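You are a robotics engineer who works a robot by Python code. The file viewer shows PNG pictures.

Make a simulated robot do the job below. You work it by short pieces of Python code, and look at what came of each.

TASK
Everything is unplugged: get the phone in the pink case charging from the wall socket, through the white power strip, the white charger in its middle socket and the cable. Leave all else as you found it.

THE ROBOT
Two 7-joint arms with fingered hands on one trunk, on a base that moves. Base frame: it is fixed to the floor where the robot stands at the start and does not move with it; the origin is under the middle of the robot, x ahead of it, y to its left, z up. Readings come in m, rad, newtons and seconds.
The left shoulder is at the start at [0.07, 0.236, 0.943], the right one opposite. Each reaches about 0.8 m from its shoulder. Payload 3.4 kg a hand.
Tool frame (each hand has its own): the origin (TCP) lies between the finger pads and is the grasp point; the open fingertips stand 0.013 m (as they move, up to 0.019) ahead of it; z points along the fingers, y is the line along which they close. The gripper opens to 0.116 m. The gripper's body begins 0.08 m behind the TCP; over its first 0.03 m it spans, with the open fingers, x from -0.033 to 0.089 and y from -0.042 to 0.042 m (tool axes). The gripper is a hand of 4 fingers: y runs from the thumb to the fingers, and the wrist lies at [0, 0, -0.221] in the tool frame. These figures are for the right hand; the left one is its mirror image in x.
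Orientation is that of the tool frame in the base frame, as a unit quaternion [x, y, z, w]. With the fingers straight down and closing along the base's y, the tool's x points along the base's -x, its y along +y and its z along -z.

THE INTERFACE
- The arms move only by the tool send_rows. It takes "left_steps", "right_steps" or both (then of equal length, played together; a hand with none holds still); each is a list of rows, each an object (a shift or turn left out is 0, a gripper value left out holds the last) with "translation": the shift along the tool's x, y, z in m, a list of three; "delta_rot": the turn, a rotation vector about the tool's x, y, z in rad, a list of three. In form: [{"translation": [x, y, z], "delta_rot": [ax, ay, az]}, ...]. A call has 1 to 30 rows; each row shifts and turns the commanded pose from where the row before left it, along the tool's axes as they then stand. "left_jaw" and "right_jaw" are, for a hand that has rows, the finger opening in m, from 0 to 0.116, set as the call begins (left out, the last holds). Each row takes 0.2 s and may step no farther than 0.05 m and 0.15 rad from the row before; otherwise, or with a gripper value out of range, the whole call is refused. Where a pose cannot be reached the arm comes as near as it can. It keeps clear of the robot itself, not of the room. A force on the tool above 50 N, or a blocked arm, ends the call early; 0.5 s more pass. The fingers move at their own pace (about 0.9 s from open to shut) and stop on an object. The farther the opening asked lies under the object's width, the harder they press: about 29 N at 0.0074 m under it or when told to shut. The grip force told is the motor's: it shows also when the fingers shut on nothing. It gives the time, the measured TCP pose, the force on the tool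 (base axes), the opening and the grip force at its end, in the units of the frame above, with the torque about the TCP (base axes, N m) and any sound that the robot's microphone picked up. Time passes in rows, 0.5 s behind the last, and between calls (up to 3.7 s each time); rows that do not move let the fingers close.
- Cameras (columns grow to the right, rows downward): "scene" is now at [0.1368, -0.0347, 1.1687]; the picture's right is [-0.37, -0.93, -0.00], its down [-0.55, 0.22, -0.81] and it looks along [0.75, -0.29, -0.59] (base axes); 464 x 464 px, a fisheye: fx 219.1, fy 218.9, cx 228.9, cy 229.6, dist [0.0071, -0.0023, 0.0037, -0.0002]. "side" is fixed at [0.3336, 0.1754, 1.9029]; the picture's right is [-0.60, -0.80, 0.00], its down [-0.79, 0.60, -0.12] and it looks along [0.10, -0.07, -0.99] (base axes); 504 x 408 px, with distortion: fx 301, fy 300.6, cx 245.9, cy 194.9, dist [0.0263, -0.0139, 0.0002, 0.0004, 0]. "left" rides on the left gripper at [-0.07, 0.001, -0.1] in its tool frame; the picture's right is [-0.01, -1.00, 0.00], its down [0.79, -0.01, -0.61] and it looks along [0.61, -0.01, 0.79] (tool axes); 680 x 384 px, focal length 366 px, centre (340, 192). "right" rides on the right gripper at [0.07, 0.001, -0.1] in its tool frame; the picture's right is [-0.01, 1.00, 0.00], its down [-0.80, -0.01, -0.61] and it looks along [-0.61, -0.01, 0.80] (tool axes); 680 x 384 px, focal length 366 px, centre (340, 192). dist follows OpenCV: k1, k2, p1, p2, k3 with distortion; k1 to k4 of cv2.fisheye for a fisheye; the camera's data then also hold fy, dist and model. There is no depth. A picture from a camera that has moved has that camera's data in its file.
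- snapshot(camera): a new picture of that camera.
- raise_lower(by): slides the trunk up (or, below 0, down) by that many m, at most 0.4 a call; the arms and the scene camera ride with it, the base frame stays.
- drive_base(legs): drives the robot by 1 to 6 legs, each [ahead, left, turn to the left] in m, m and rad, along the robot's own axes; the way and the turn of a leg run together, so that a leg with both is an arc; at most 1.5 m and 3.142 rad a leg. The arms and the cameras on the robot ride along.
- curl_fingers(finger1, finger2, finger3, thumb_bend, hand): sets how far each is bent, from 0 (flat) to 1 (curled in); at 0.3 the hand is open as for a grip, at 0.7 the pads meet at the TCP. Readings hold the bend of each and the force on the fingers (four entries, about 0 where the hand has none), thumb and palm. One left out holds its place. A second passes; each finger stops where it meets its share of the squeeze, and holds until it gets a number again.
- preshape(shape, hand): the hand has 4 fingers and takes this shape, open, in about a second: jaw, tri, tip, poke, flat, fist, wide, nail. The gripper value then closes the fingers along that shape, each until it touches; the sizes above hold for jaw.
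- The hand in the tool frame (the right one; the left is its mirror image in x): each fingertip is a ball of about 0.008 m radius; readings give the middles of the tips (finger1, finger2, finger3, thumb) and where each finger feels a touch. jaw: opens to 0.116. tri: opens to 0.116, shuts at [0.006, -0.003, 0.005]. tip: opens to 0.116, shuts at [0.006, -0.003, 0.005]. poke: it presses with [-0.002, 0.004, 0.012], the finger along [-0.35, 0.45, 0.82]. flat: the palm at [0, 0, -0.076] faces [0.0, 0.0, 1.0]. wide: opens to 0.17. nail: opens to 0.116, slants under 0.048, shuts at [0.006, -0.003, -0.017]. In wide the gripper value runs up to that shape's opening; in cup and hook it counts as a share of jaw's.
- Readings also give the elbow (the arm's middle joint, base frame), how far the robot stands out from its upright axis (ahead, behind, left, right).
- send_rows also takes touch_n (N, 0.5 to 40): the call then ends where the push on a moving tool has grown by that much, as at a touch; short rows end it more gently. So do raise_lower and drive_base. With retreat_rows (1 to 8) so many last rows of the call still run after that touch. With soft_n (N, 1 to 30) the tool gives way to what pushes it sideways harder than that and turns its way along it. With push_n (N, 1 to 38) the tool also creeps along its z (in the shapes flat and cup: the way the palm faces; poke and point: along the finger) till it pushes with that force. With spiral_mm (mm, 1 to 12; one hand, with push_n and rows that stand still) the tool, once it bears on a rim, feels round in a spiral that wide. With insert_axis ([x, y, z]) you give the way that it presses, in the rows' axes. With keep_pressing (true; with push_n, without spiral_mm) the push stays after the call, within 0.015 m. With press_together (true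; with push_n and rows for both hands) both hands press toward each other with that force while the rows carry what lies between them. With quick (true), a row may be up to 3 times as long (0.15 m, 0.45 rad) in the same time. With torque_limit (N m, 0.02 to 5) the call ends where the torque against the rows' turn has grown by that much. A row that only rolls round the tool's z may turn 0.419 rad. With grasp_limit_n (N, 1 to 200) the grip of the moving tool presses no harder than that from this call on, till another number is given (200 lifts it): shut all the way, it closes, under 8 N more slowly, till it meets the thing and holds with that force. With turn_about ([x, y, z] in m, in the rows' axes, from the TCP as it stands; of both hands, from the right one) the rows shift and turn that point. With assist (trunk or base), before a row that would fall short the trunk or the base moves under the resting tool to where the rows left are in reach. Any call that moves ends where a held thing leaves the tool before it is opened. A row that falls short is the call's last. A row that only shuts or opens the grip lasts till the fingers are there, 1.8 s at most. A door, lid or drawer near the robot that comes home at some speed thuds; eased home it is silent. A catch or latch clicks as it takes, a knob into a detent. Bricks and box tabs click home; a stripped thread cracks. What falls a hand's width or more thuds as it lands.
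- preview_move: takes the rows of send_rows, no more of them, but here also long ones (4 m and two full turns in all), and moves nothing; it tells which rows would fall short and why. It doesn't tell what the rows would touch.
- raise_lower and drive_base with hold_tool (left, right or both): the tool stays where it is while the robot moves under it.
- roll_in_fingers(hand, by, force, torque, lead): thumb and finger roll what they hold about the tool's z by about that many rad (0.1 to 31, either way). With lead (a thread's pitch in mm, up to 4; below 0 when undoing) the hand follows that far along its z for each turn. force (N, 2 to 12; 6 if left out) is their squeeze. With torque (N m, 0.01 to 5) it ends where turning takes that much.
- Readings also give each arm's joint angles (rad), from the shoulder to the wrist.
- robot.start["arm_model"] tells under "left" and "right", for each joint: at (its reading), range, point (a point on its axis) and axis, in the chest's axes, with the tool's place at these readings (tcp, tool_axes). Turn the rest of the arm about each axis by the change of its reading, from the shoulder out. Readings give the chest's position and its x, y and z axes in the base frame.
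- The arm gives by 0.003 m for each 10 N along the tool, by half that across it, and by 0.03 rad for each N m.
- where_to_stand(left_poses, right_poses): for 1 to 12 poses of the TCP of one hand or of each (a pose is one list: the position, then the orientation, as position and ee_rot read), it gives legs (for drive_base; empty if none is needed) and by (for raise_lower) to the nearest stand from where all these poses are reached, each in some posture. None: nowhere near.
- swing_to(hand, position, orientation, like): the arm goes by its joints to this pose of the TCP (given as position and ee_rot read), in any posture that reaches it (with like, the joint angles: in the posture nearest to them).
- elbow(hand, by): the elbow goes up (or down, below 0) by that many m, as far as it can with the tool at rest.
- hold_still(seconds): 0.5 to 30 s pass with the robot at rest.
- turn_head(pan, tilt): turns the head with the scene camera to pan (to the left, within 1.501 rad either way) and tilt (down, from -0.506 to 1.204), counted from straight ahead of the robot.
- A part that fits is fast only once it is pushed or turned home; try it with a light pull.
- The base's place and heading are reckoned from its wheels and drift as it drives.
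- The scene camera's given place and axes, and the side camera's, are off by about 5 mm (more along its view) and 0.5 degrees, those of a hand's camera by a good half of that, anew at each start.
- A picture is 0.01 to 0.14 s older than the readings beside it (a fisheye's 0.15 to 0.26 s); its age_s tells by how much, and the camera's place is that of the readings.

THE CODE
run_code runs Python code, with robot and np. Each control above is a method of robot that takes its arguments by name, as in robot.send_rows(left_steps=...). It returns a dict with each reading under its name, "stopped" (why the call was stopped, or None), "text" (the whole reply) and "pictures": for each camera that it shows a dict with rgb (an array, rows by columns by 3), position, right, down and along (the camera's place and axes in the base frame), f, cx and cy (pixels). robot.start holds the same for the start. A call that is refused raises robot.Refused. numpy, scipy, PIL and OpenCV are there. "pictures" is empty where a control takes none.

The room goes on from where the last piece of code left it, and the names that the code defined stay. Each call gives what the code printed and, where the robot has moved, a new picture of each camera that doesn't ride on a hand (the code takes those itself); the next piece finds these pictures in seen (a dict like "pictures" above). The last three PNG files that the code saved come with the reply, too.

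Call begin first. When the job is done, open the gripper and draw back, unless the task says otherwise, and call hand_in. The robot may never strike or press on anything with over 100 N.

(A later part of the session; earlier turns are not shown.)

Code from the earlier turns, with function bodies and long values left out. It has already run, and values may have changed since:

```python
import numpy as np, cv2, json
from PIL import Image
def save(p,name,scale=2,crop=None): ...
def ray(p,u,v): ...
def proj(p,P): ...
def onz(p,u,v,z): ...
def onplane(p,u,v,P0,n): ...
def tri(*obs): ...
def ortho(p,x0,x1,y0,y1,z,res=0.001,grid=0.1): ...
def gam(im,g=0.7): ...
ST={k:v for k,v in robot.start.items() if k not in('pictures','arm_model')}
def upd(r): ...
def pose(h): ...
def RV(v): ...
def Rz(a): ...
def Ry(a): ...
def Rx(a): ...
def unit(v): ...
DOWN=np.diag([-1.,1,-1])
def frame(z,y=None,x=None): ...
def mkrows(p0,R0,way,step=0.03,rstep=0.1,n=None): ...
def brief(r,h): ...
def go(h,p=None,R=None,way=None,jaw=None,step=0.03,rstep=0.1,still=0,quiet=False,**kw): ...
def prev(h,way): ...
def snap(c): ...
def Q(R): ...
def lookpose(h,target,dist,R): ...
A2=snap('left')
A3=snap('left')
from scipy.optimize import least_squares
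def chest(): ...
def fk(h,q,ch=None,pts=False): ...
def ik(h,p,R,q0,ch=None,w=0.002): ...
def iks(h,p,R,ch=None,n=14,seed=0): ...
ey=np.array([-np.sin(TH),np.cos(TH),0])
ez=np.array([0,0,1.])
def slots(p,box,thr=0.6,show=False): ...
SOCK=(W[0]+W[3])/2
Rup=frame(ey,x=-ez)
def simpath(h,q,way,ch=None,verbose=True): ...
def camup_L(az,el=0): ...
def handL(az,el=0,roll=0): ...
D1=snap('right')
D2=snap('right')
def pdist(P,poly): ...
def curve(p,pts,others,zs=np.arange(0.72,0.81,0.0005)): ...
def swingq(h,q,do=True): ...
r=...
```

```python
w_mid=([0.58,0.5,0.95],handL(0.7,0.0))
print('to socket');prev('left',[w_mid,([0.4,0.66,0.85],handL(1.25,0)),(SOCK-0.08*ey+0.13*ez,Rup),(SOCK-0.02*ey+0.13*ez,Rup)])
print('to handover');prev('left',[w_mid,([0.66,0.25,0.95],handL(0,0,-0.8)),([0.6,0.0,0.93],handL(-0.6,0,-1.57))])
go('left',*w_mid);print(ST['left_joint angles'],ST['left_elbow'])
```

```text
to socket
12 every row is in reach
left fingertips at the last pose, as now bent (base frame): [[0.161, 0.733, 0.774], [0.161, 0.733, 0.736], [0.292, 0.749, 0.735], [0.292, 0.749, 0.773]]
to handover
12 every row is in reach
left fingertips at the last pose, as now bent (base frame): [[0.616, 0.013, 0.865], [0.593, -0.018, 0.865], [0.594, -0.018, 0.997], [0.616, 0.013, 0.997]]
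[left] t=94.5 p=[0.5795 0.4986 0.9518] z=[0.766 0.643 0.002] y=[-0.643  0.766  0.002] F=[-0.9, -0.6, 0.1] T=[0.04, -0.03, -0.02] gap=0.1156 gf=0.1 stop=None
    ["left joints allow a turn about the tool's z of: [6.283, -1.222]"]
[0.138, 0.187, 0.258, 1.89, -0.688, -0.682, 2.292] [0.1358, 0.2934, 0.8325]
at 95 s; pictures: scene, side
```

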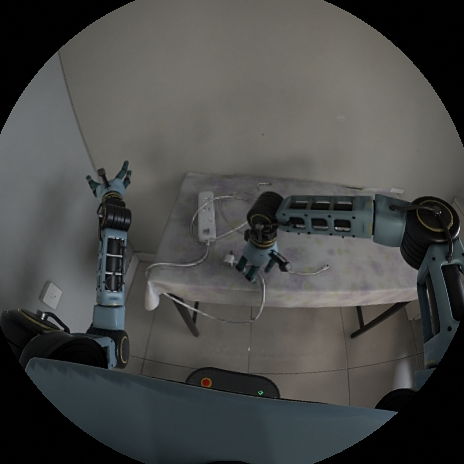

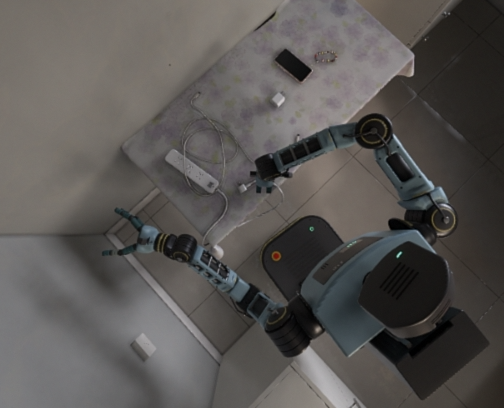

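```python
r=go('right',jaw=0.0,still=6,grasp_limit_n=20)
print(ST['right_fingertips'],ST['right_finger forces'])
a=snap('right')
p,R=pose('right');go('right',p+[0,0,0.04],step=0.01)
print(ST['right_fingertips'],ST['right_finger forces'])
b=snap('right');save(np.vstack([a['rgb'],b['rgb']]),'a.png',1.5)
```

```text
[right] t=97.1 p=[0.4527 0.0049 0.773 ] z=[-0.006  0.004 -1.   ] y=[-0.778  0.628  0.007] F=[-1.2, -0.5, 0.1] T=[0.0, 0.02, -0.02] gap=0.0 gf=19.9 stop=None
    ["right joints allow a turn about the tool's z of: [1.047, -4.887]"]
[[0.0186, 0.0097, 0.0068], [-0.0196, 0.0101, 0.0055], [-0.0189, -0.0095, 0.0062], [0.018, -0.0099, 0.0063]] [0.1, 0.0, 0.1, 0.1, 0.0, 0.0]
[right] t=98.6 p=[0.4526 0.0051 0.8117] z=[-0.002  0.008 -1.   ] y=[-0.778  0.628  0.006] F=[0.0, 0.1, 0.4] T=[0.01, -0.02, 0.01] gap=0.0 gf=19.6 stop=None
    ["right joints allow a turn about the tool's z of: [1.047, -4.887]"]
[[0.0186, 0.0097, 0.0068], [-0.0196, 0.0101, 0.0055], [-0.0189, -0.0095, 0.0062], [0.018, -0.0099, 0.0063]] [0.2, 0.0, 0.0, 0.0, 0.0, 0.0]
at 99 s; pictures: scene, side, a.png
```

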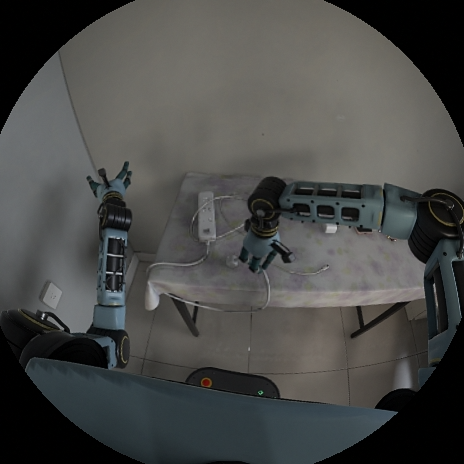

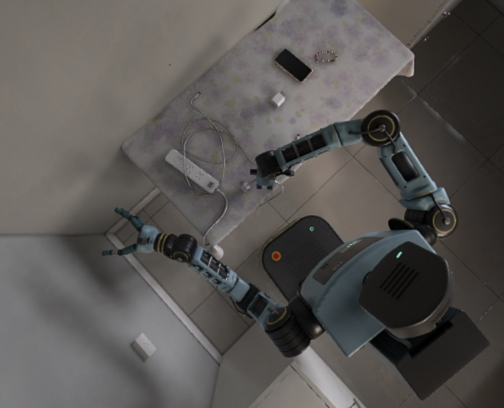

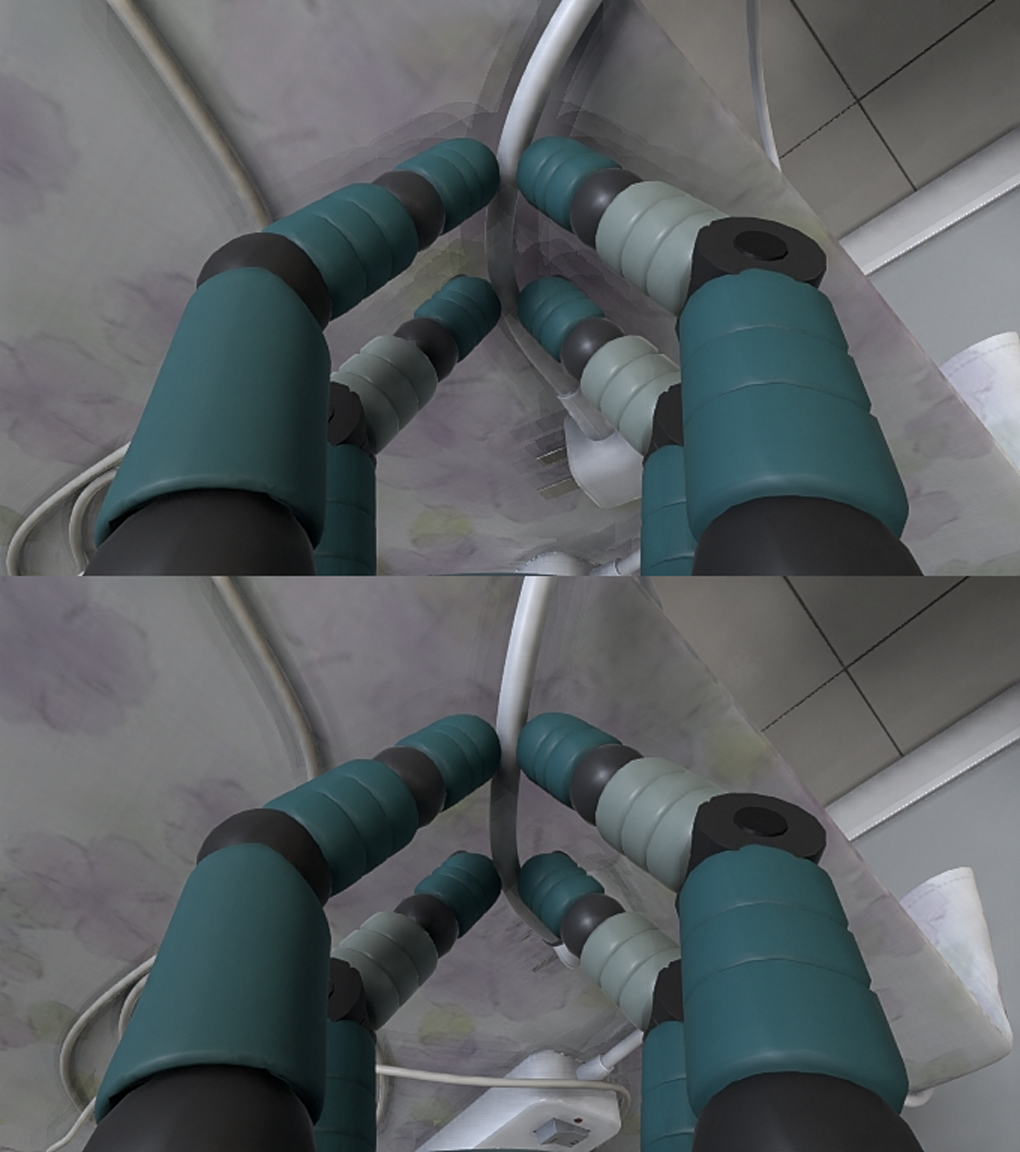

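```python
p,R=pose('right');go('right',p+[0.03,0,0.08],step=0.015)
print(ST['right_fingertips'],ST['right_finger forces'])
b=snap('right');save(b,'a.png',1.5)
s=snap('scene');uv=proj(s,pose('right')[0])[0].astype(int);save(gam(s['rgb']),'b.png',6,crop=(uv[0]-80,uv[1]-70,uv[0]+70,uv[1]+70))
```

```text
[right] t=100.2 p=[0.4824 0.0052 0.8896] z=[-0.005  0.006 -1.   ] y=[-0.777  0.629  0.008] F=[0.7, -0.3, -1.1] T=[-0.01, 0.01, 0.02] gap=0.0 gf=20.1 stop=None
    ["right joints allow a turn about the tool's z of: [1.222, -4.712]"]
[[0.0186, 0.0097, 0.0068], [-0.0196, 0.0101, 0.0055], [-0.0189, -0.0095, 0.0062], [0.018, -0.0099, 0.0063]] [0.0, 0.0, 0.0, 0.0, 0.0, 0.0]
at 101 s; pictures: scene, side, a.png, b.png
```

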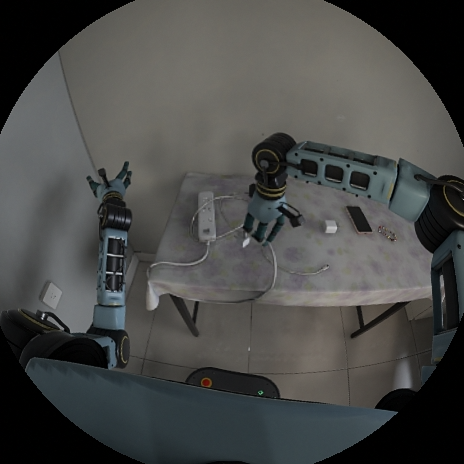

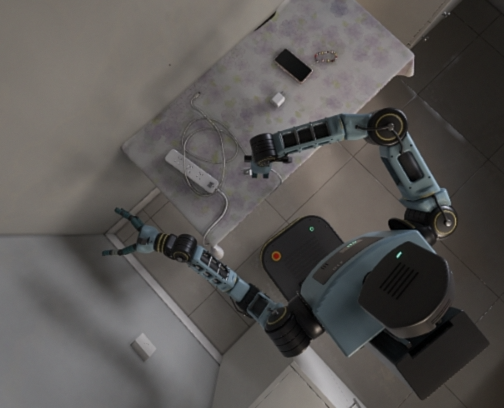

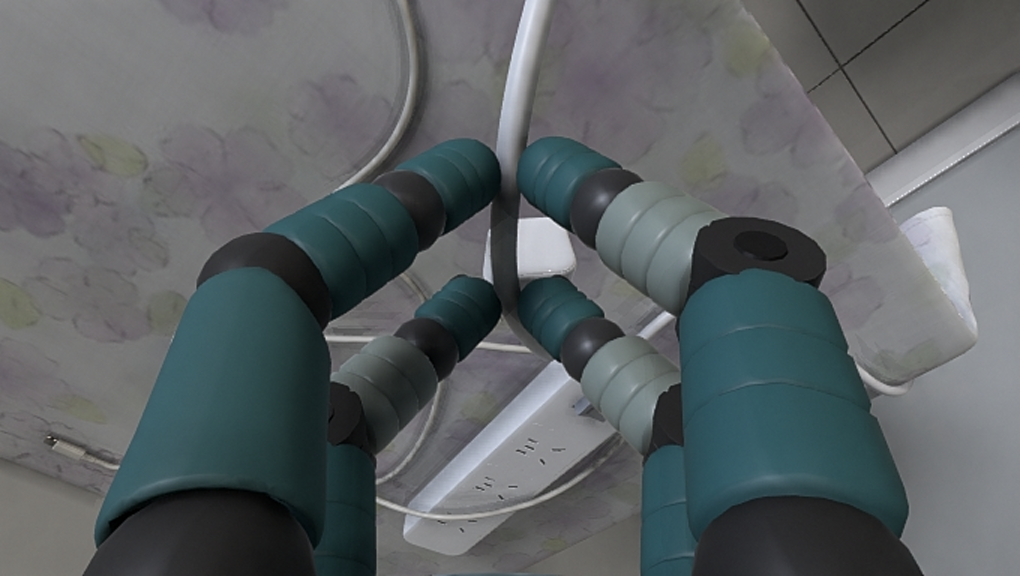

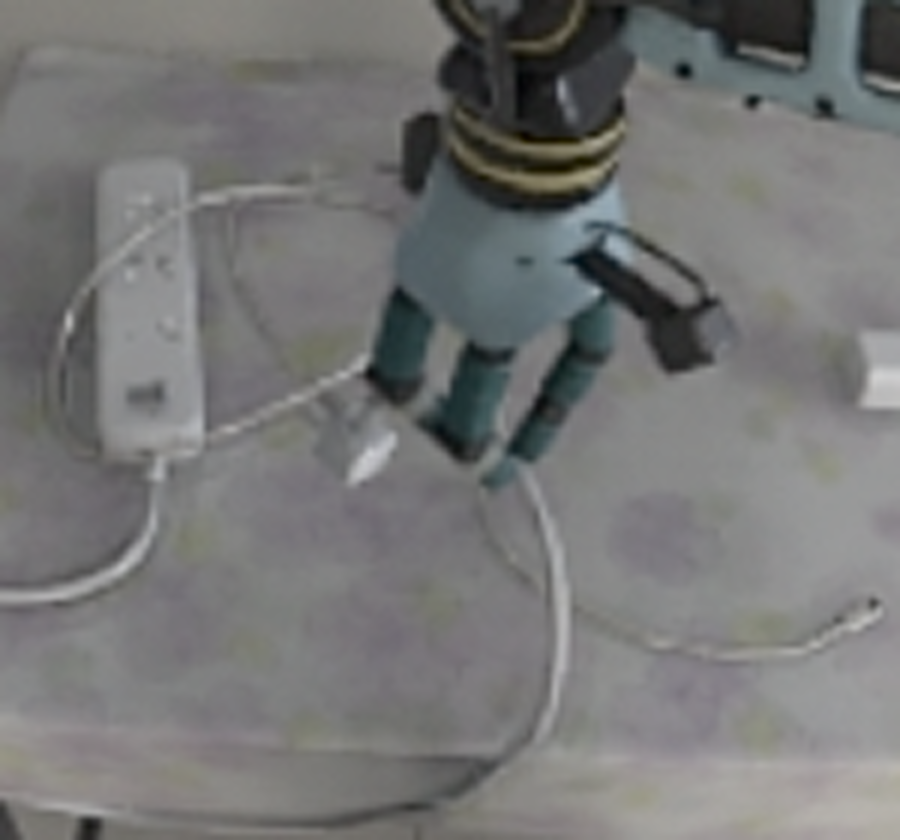

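```python
go('right',[0.55,-0.06,0.97],step=0.015)
print(ST['right_joint angles'],ST['right_elbow'])
way=[([0.66,0.3,0.97],handL(0,0.1,0)),([0.56,0.13,0.98],handL(-0.75,0.25,0))]
prev('left',way)
```

```text
[right] t=107.1 p=[ 0.5484 -0.0589  0.9707] z=[-0.004  0.009 -1.   ] y=[-0.777  0.629  0.009] F=[-1.5, 0.2, -0.7] T=[0.04, 0.02, 0.01] gap=0.0 gf=19.4 stop=None
    ["right joints allow a turn about the tool's z of: [1.571, -4.538]"]
[1.908, 0.241, -1.787, 1.133, -1.213, 1.588, 1.539] [0.328, -0.272, 1.1811]
6 every row is in reach
left fingertips at the last pose, as now bent (base frame): [[0.607, 0.18, 1.0], [0.613, 0.175, 0.963], [0.524, 0.077, 0.963], [0.517, 0.084, 1.0]]
at 107 s; pictures: scene, side
```

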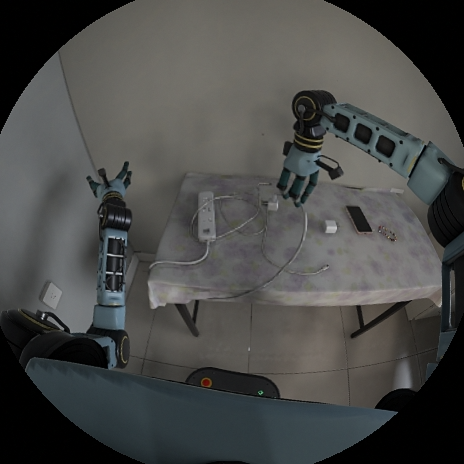

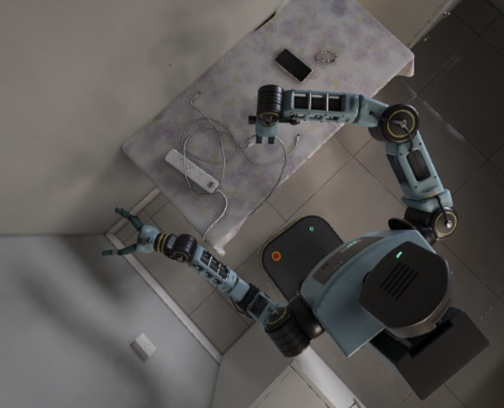

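```python
go('left',way=way);print(ST['left_joint angles'],ST['left_elbow'])
E1=snap('left');save(E1,'a.png',2)
robot.hold_still(seconds=1.3)
E1b=snap('left');b=snap('right');save(np.hstack([E1b['rgb'],b['rgb']]),'b.png',1)
s=snap('scene');uv=proj(s,pose('right')[0])[0].astype(int);save(gam(s['rgb']),'c.png',5,crop=(uv[0]-180,uv[1]-50,uv[0]+50,uv[1]+150))
```

```text
[left] t=114.7 p=[0.5608 0.1326 0.9791] z=[ 0.716 -0.654  0.243] y=[ 0.675  0.738 -0.002] F=[1.0, 0.2, 0.3] T=[0.01, 0.0, 0.02] gap=0.1156 gf=0.0 stop=None
    ["left joints allow a turn about the tool's z of: [6.283, -1.571]"]
[0.23, 0.85, -0.492, 1.957, 0.138, 0.188, 2.314] [0.1387, 0.4331, 0.9108]
at 116 s; pictures: scene, side, a.png, b.png, c.png
```

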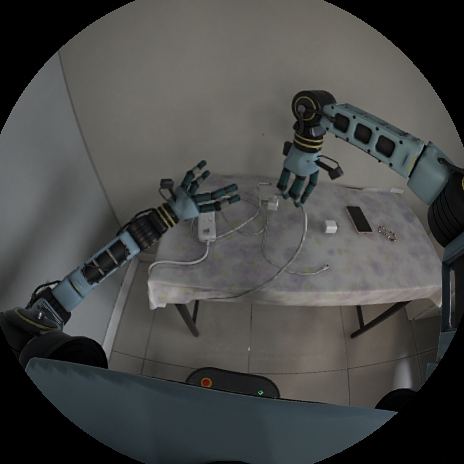

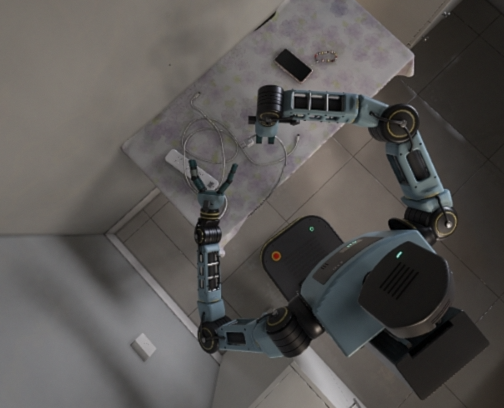

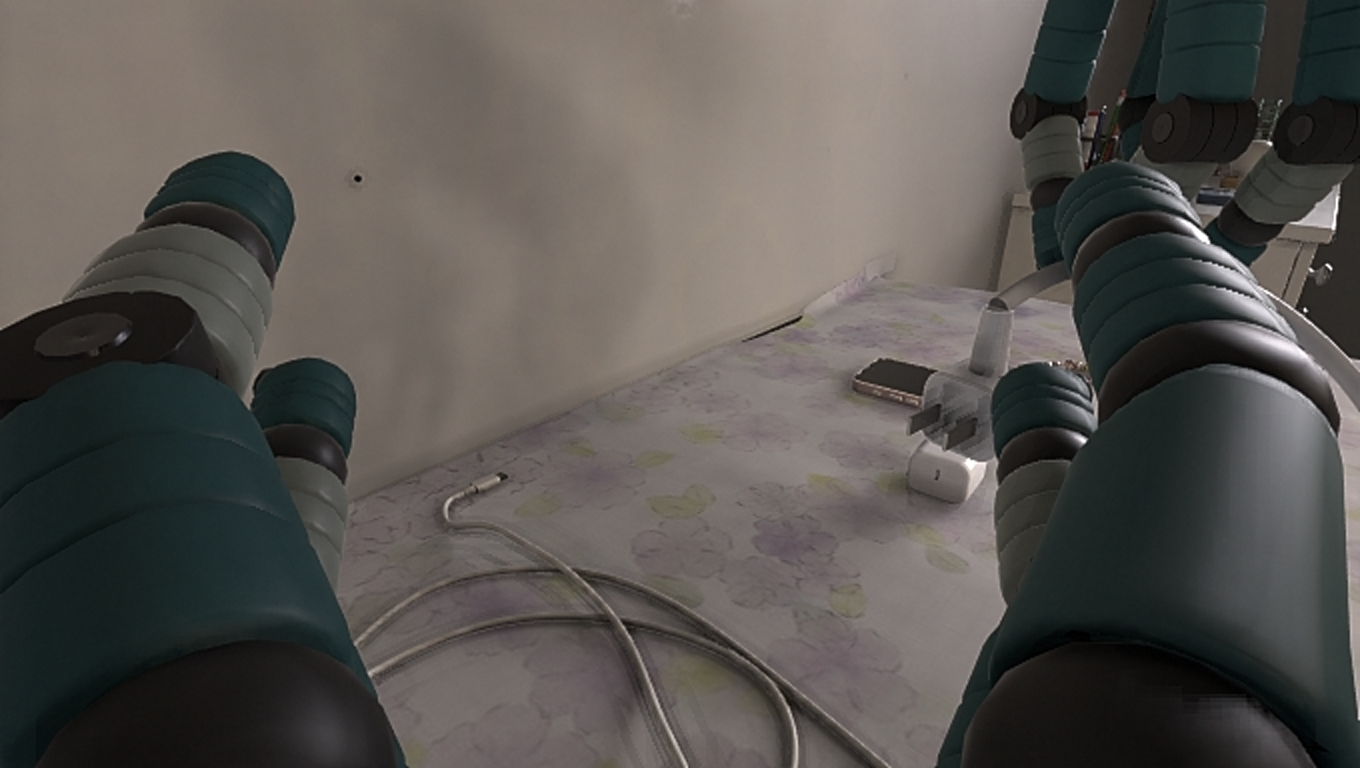

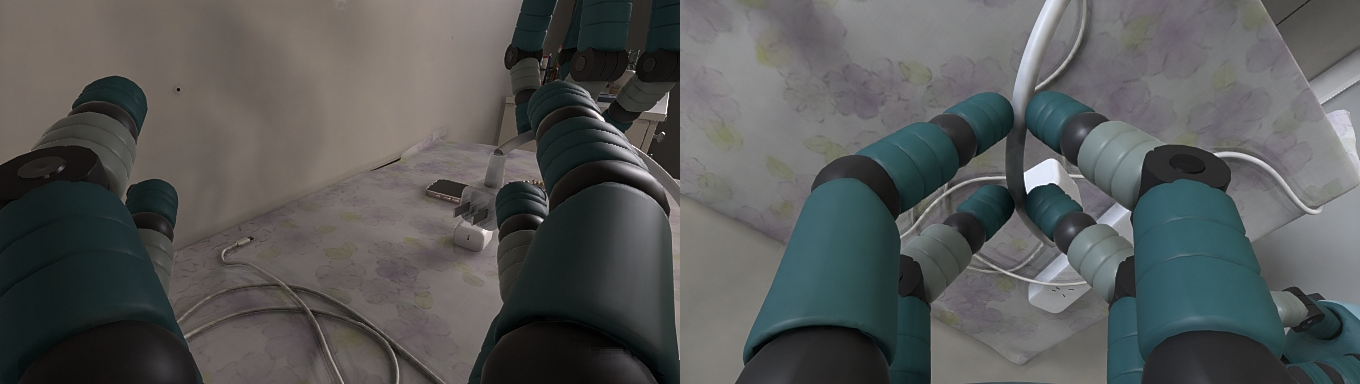

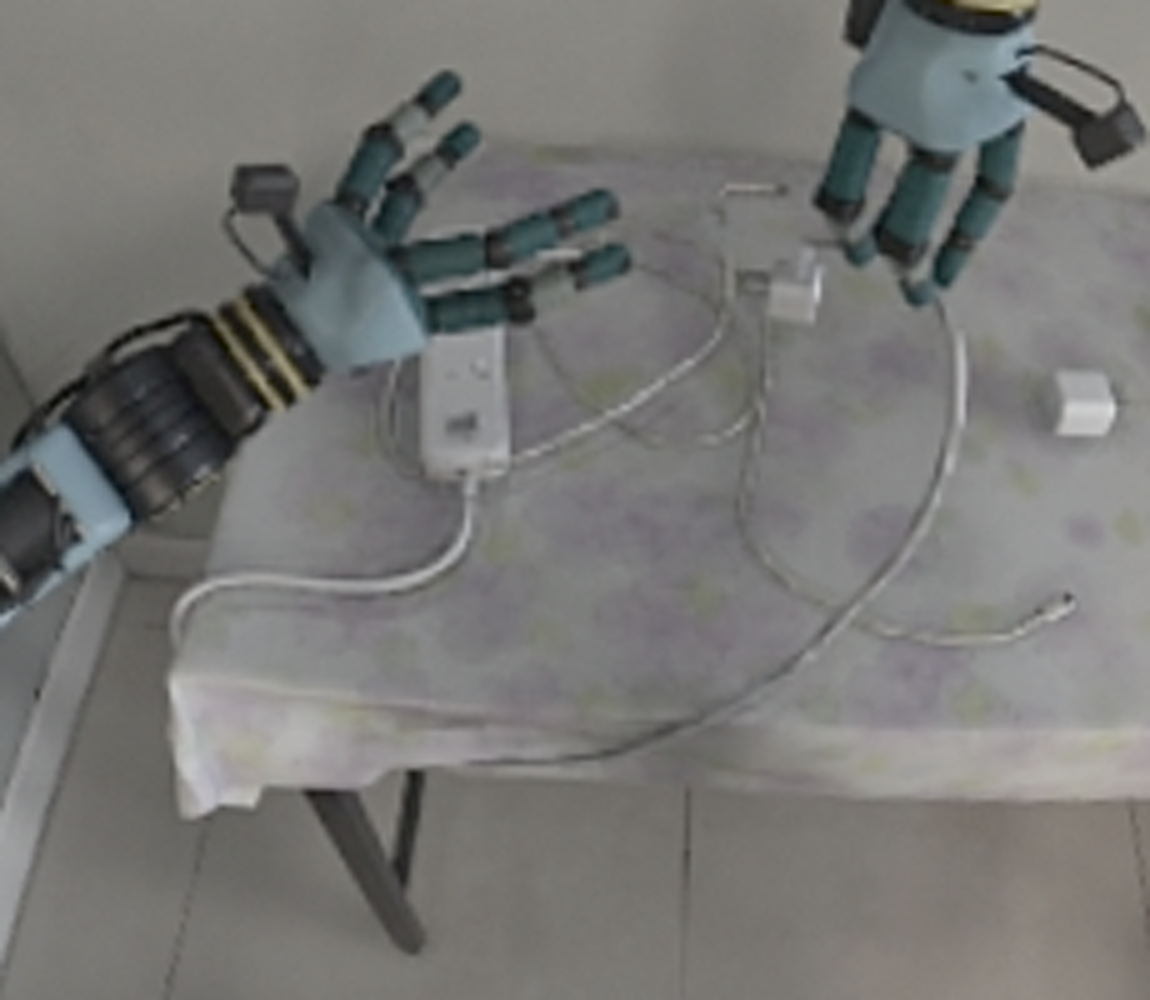

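```python
Eb=b
print('relief top',tri((E1,997/2,305/2),(s,(uv[0]-180)+808/5,(uv[1]-50)+250/5)))
print('pins',tri((E1,930/2,435/2),(s,(uv[0]-180)+742/5,(uv[1]-50)+280/5)))
pl,RLc=pose('left')
go('left',pl+[-0.02,0.05,0],handL(-0.9,0.25))
p,R=pose('right')
go('right',p+[-0.035,0.015,0],Rz(-0.7)@R,step=0.01,rstep=0.05,still=5)
robot.hold_still(seconds=2)
E2=snap('left');b=snap('right');save(E2,'a.png',2);save(b,'b.png',1)
s=snap('scene');uv=proj(s,pose('right')[0])[0].astype(int);save(gam(s['rgb']),'c.png',5,crop=(uv[0]-180,uv[1]-50,uv[0]+50,uv[1]+150))
```

```text
relief top (array([ 0.5688, -0.0147,  0.9534]), [0.004, 0.004])
pins (array([0.5707, 0.0161, 0.9207]), [0.0006, 0.0006])
[left] t=117.2 p=[0.5396 0.1815 0.9792] z=[ 0.598 -0.763  0.246] y=[0.787 0.617 0.001] F=[-0.1, -0.4, 0.0] T=[-0.03, -0.03, 0.02] gap=0.1156 gf=0.0 stop=None
    ["left joints allow a turn about the tool's z of: [6.283, -0.873]"]
[right] t=121.3 p=[ 0.5156 -0.0437  0.9725] z=[ 0.006  0.003 -1.   ] y=[-0.189  0.982  0.001] F=[-0.1, 0.2, -0.9] T=[0.02, 0.04, 0.01] gap=0.0 gf=20.4 stop=None
    ["right joints allow a turn about the tool's z of: [0.698, -5.411]"]
at 124 s; pictures: scene, side, a.png, b.png, c.png
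```

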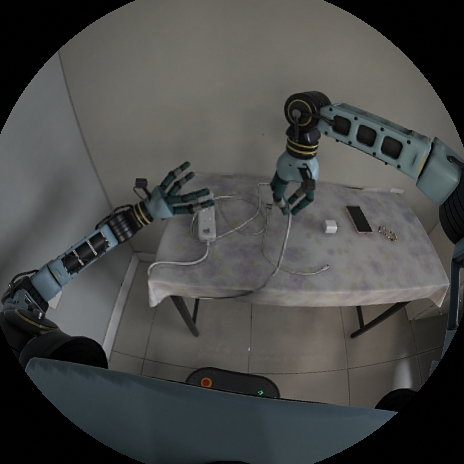

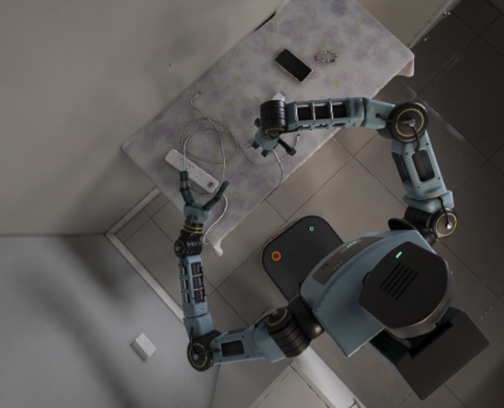

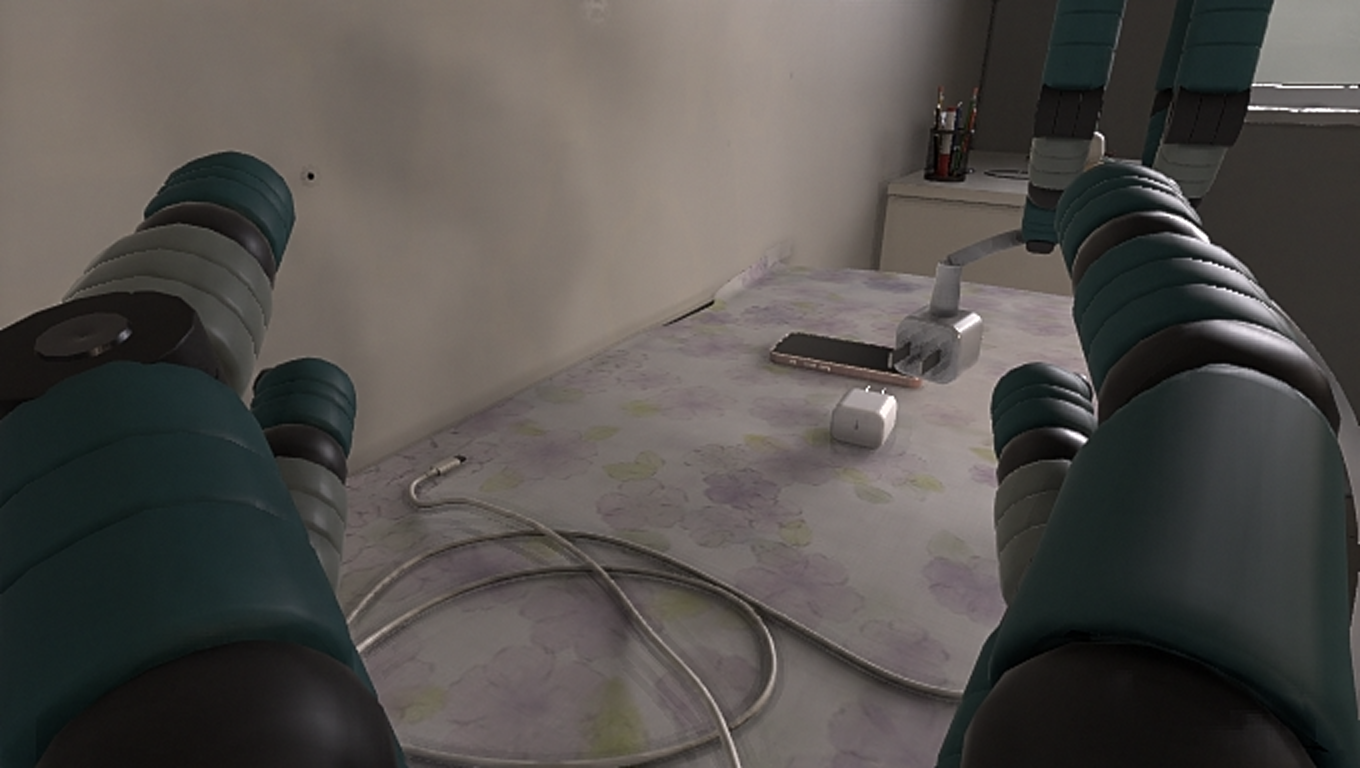

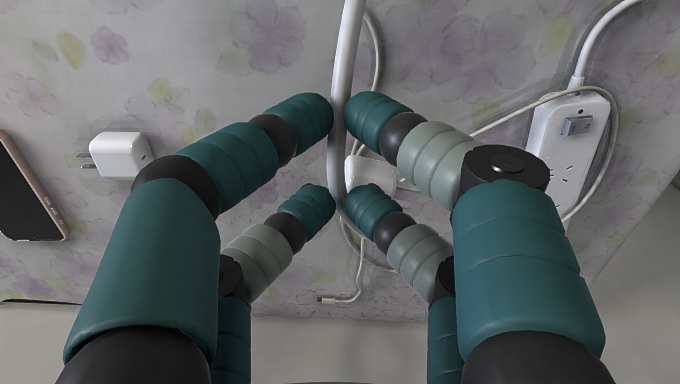

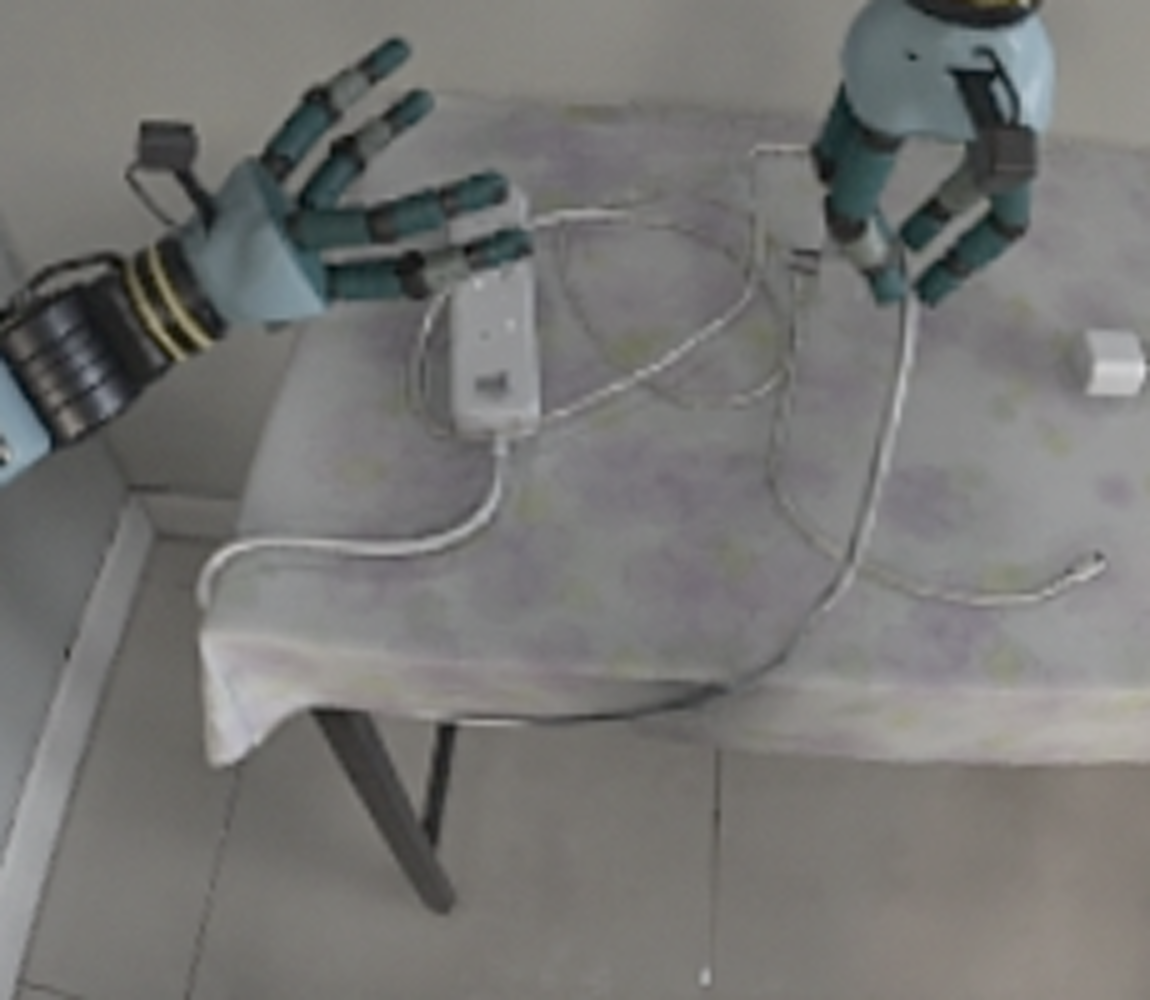

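```python
pl,RLc=pose('left')
go('left',[0.58,0.27,0.99],handL(-0.5,0.1))
go('right',[0.55,-0.01,0.985],Rz(1.4)@DOWN,step=0.01,rstep=0.06,still=3)
print(ST['right_joint angles'])
way=[([0.56,0.25,0.98],handL(-0.5,0.0,1.57)),([0.52,0.19,0.95],handL(-0.5,0,3.14))]
prev('left',way)
```

```text
[left] t=125.7 p=[0.582  0.2704 0.9938] z=[ 0.873 -0.478  0.098] y=[ 0.48   0.877 -0.001] F=[0.0, 0.8, 0.0] T=[-0.01, 0.0, -0.02] gap=0.1156 gf=0.0 stop=None
    ["left joints allow a turn about the tool's z of: [6.283, -1.396]"]
[right] t=130.5 p=[ 0.55   -0.0102  0.9845] z=[-0.01   0.002 -1.   ] y=[-0.985  0.17   0.01 ] F=[-1.4, 1.0, -0.5] T=[0.03, 0.01, -0.04] gap=0.0 gf=20.4 stop=None
    ["right joints allow a turn about the tool's z of: [2.269, -4.014]"]
[1.88, 0.061, -1.712, 0.937, -1.244, 1.658, 1.04]
12 every row is in reach
left fingertips at the last pose, as now bent (base frame): [[0.493, 0.13, 0.928], [0.492, 0.131, 0.966], [0.556, 0.246, 0.966], [0.556, 0.246, 0.928]]
at 131 s; pictures: scene, side
```

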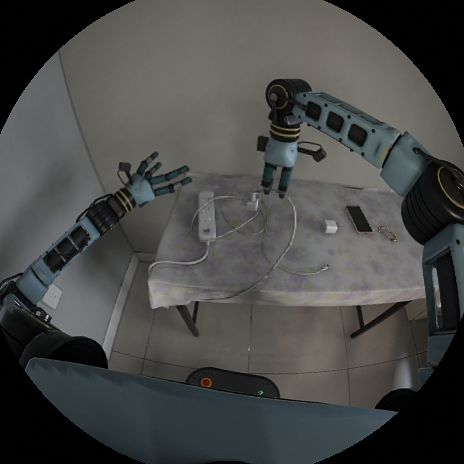

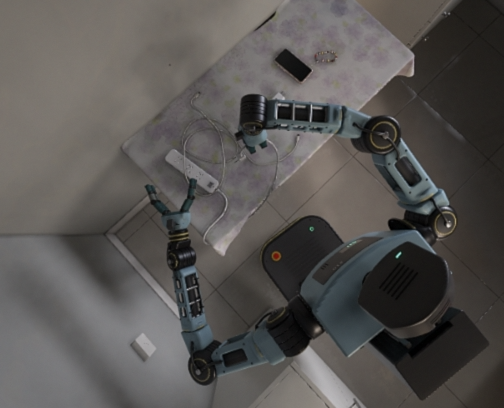

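```python
go('left',way=way);print(ST['left_joint angles'],ST['left_elbow'])
prev('left',[([0.48,0.14,0.93],handL(-0.75,0,3.14))])
go('left',[0.50,0.16,0.92],handL(-0.9,0,3.14));print(ST['left_joint angles'],ST['left_elbow'])
E3=snap('left');save(E3,'a.png',2)
b=snap('right');save(b,'b.png',1.5)
s=snap('scene');uv=proj(s,pose('right')[0])[0].astype(int);save(gam(s['rgb']),'c.png',5,crop=(uv[0]-180,uv[1]-50,uv[0]+50,uv[1]+150))
```

```text
[left] t=140.1 p=[0.5216 0.189  0.9453] z=[ 0.877 -0.481  0.003] y=[-0.481 -0.877  0.001] F=[-0.6, 0.4, 0.7] T=[0.0, 0.0, 0.01] gap=0.1156 gf=0.0 stop=None
    ["left joints allow a turn about the tool's z of: [3.665, -5.411]"]
[0.145, 1.312, -0.609, 2.258, -0.977, -0.372, 0.51] [0.106, 0.4942, 1.0128]
1 every row is in reach
left fingertips at the last pose, as now bent (base frame): [[0.438, 0.089, 0.913], [0.437, 0.09, 0.951], [0.528, 0.186, 0.95], [0.528, 0.186, 0.912]]
[left] t=141.4 p=[0.4985 0.1618 0.9204] z=[ 0.623 -0.782 -0.001] y=[-0.782 -0.623  0.004] F=[-0.5, -0.5, -0.8] T=[0.0, -0.03, 0.0] gap=0.1156 gf=0.1 stop=None
    ["left joints allow a turn about the tool's z of: [5.236, -1.047]"]
[0.524, 1.353, -1.016, 2.049, -2.538, -0.375, 2.098] [0.1272, 0.4986, 1.0308]
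at 141 s; pictures: scene, side, a.png, b.png, c.png
```

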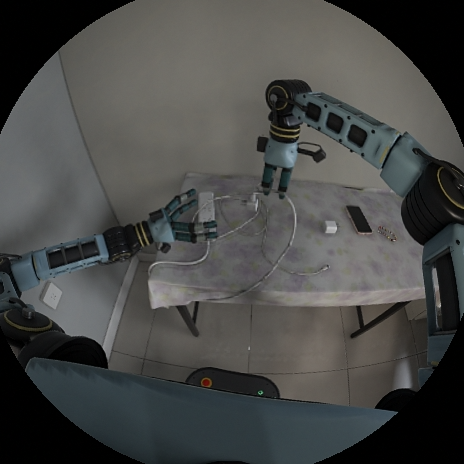

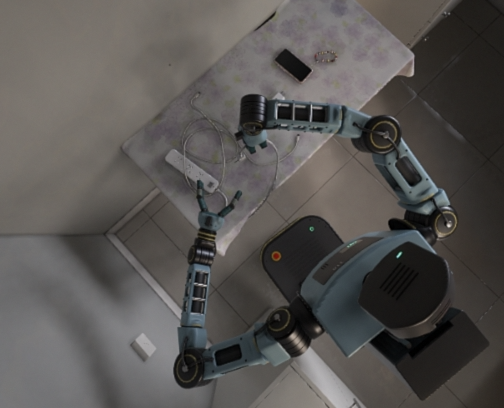

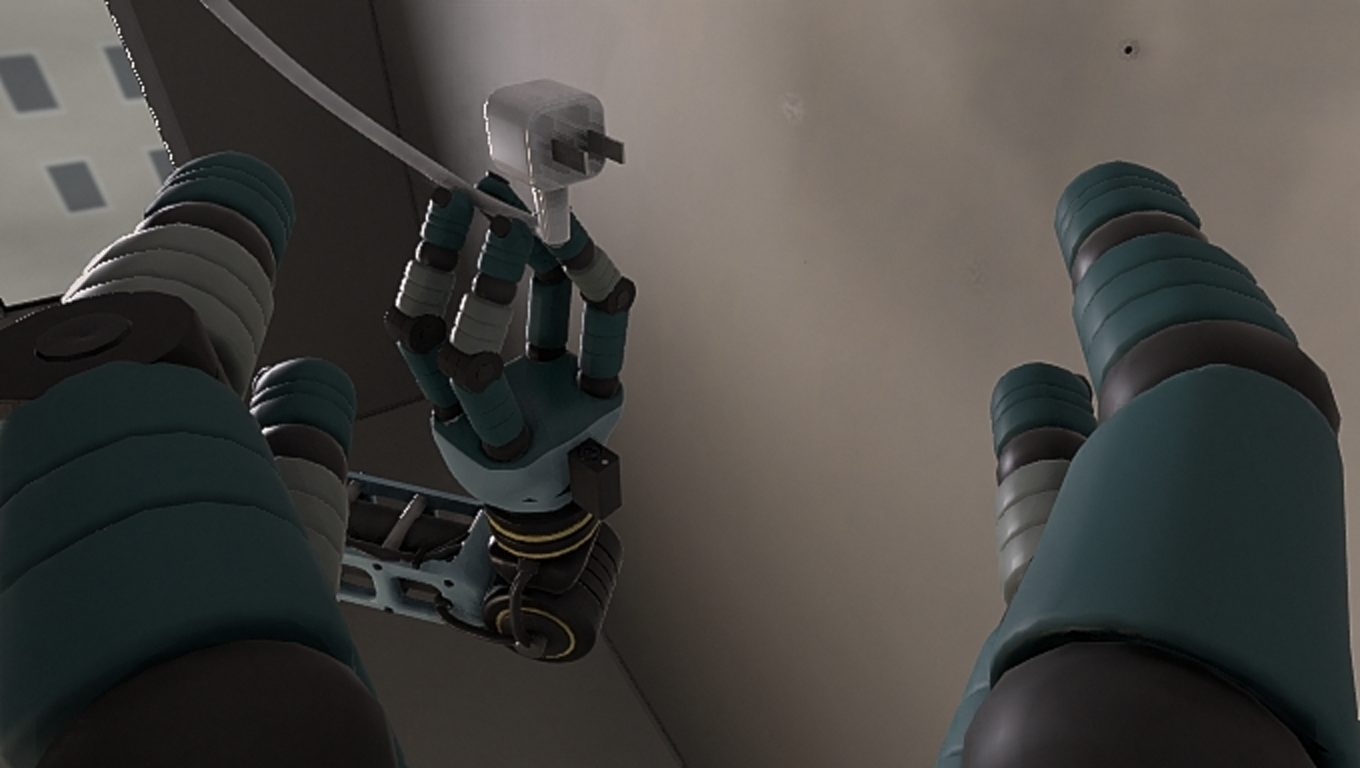

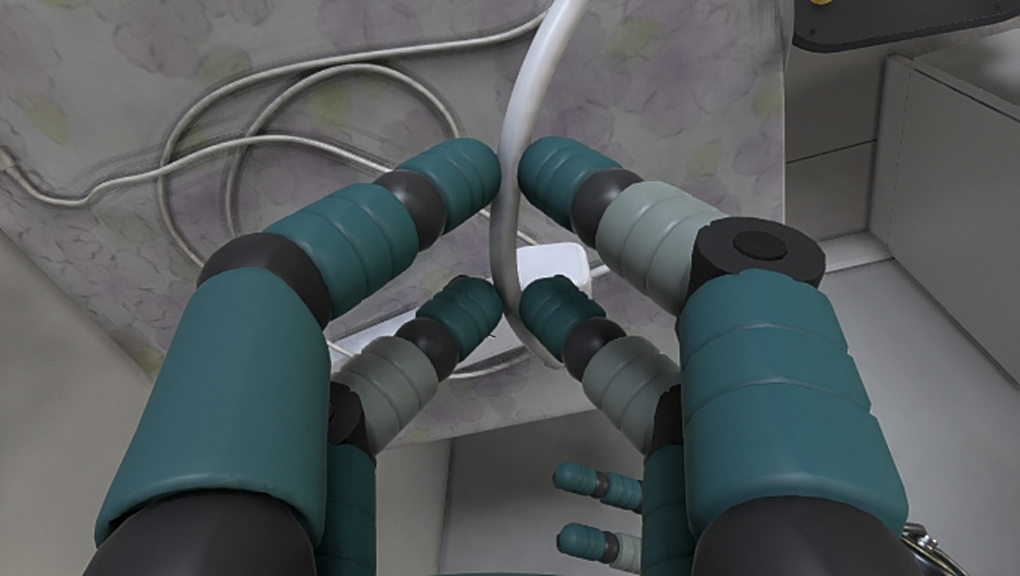

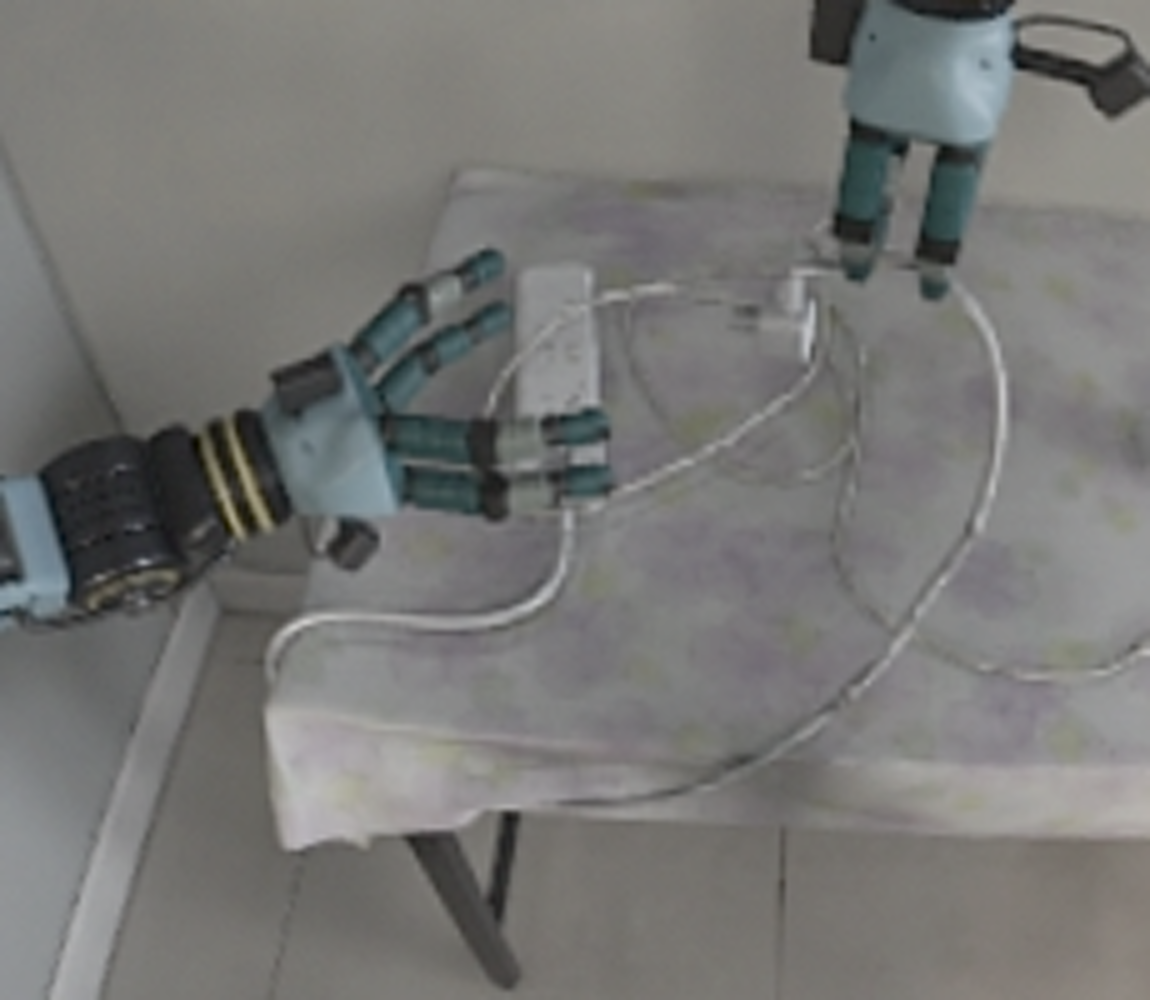

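```python
def fitpose(obs,p0,R0,extra=None):
    def res(x):
        R=RV(x[3:])@R0;p=p0+x[:3]
        r=[(proj(pic,p+R@np.array(m))[0]-np.array(uv)) for pic,m,uv in obs]
        r=np.concatenate(r)
        if extra:r=np.r_[r,extra(p,R)]
        return r
    s=least_squares(res,np.zeros(6),x_scale=[.001]*3+[.02]*3)
    print('rms',np.sqrt(np.mean(s.fun**2)).round(2))
    return p0+s.x[:3],RV(s.x[3:])@R0
def boxl(lo,hi):
    L=[]
    for ax in range(3):
        o=[i for i in range(3) if i!=ax]
        for a in(lo[o[0]],hi[o[0]]):
            for b in(lo[o[1]],hi[o[1]]):
                p=np.zeros(3);q=np.zeros(3);p[o[0]]=q[o[0]]=a;p[o[1]]=q[o[1]]=b;p[ax]=lo[ax];q[ax]=hi[ax];L.append((p,q))
    return L
def zoom(pic,c,half,sc,lines=None,pts=None,g=0.7,ticks=True):
    u0,v0=int(c[0]-half[0]),int(c[1]-half[1])
    M=np.array([[sc,0,-(u0-0.5)*sc-0.5],[0,sc,-(v0-0.5)*sc-0.5]],float)
    im=cv2.warpAffine(gam(pic['rgb'],g),M,(int(2*half[0]*sc),int(2*half[1]*sc)),flags=cv2.INTER_CUBIC)
    T=lambda uv:tuple(int(round(x*16)) for x in M@np.r_[uv,1])
    for a,b in lines or []:
        uv=proj(pic,np.array([a,b]));cv2.line(im,T(uv[0]),T(uv[1]),(255,0,0),1,cv2.LINE_AA,4)
    for a in pts if pts is not None else []:
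        cv2.circle(im,T(proj(pic,a)[0]),48,(0,255,0),1,cv2.LINE_AA,4)
    if ticks:
        for u in range((u0//10+1)*10,u0+2*half[0],10):
            x=T((u,0))[0]//16;cv2.line(im,(x,0),(x,8),(255,255,0),1);cv2.putText(im,str(u),(x-12,20),0,0.38,(255,255,0),1)
        for v in range((v0//10+1)*10,v0+2*half[1],10):
            y=T((0,v))[1]//16;cv2.line(im,(0,y),(8,y),(255,255,0),1);cv2.putText(im,str(v),(10,y+4),0,0.38,(255,255,0),1)
    return im
def xf(L,p,R): return [(p+R@a,p+R@b) for a,b in L]
# plug frame: x=cord, y=spacing, z=pins; origin at front face
PL=boxl([-.012,-.014,-.026],[.012,.014,0])+boxl([-.0032,.0056,0],[.0032,.0071,.016])+boxl([-.0032,-.0071,0],[.0032,-.0056,.016])+[(np.array([.012,0,-.013]),np.array([.033,0,-.013]))]
Rt=frame([1,-0.08,0],x=[-0.08,-1,0]);pt=np.array([0.490,0.0862,0.7655])
ims=[zoom(P,proj(P,pt-Rt[:,2]*0.008)[0],(55,55),6,xf(PL,pt,Rt)) for P in(A2,A3,D1,D2)]
Image.fromarray(np.vstack([np.hstack(ims[:2]),np.hstack(ims[2:])])).save('a.png')
Image.fromarray(zoom(E3,(278,82),(55,55),8)).save('b.png')
```

```text
at 141 s; pictures: a.png, b.png
```

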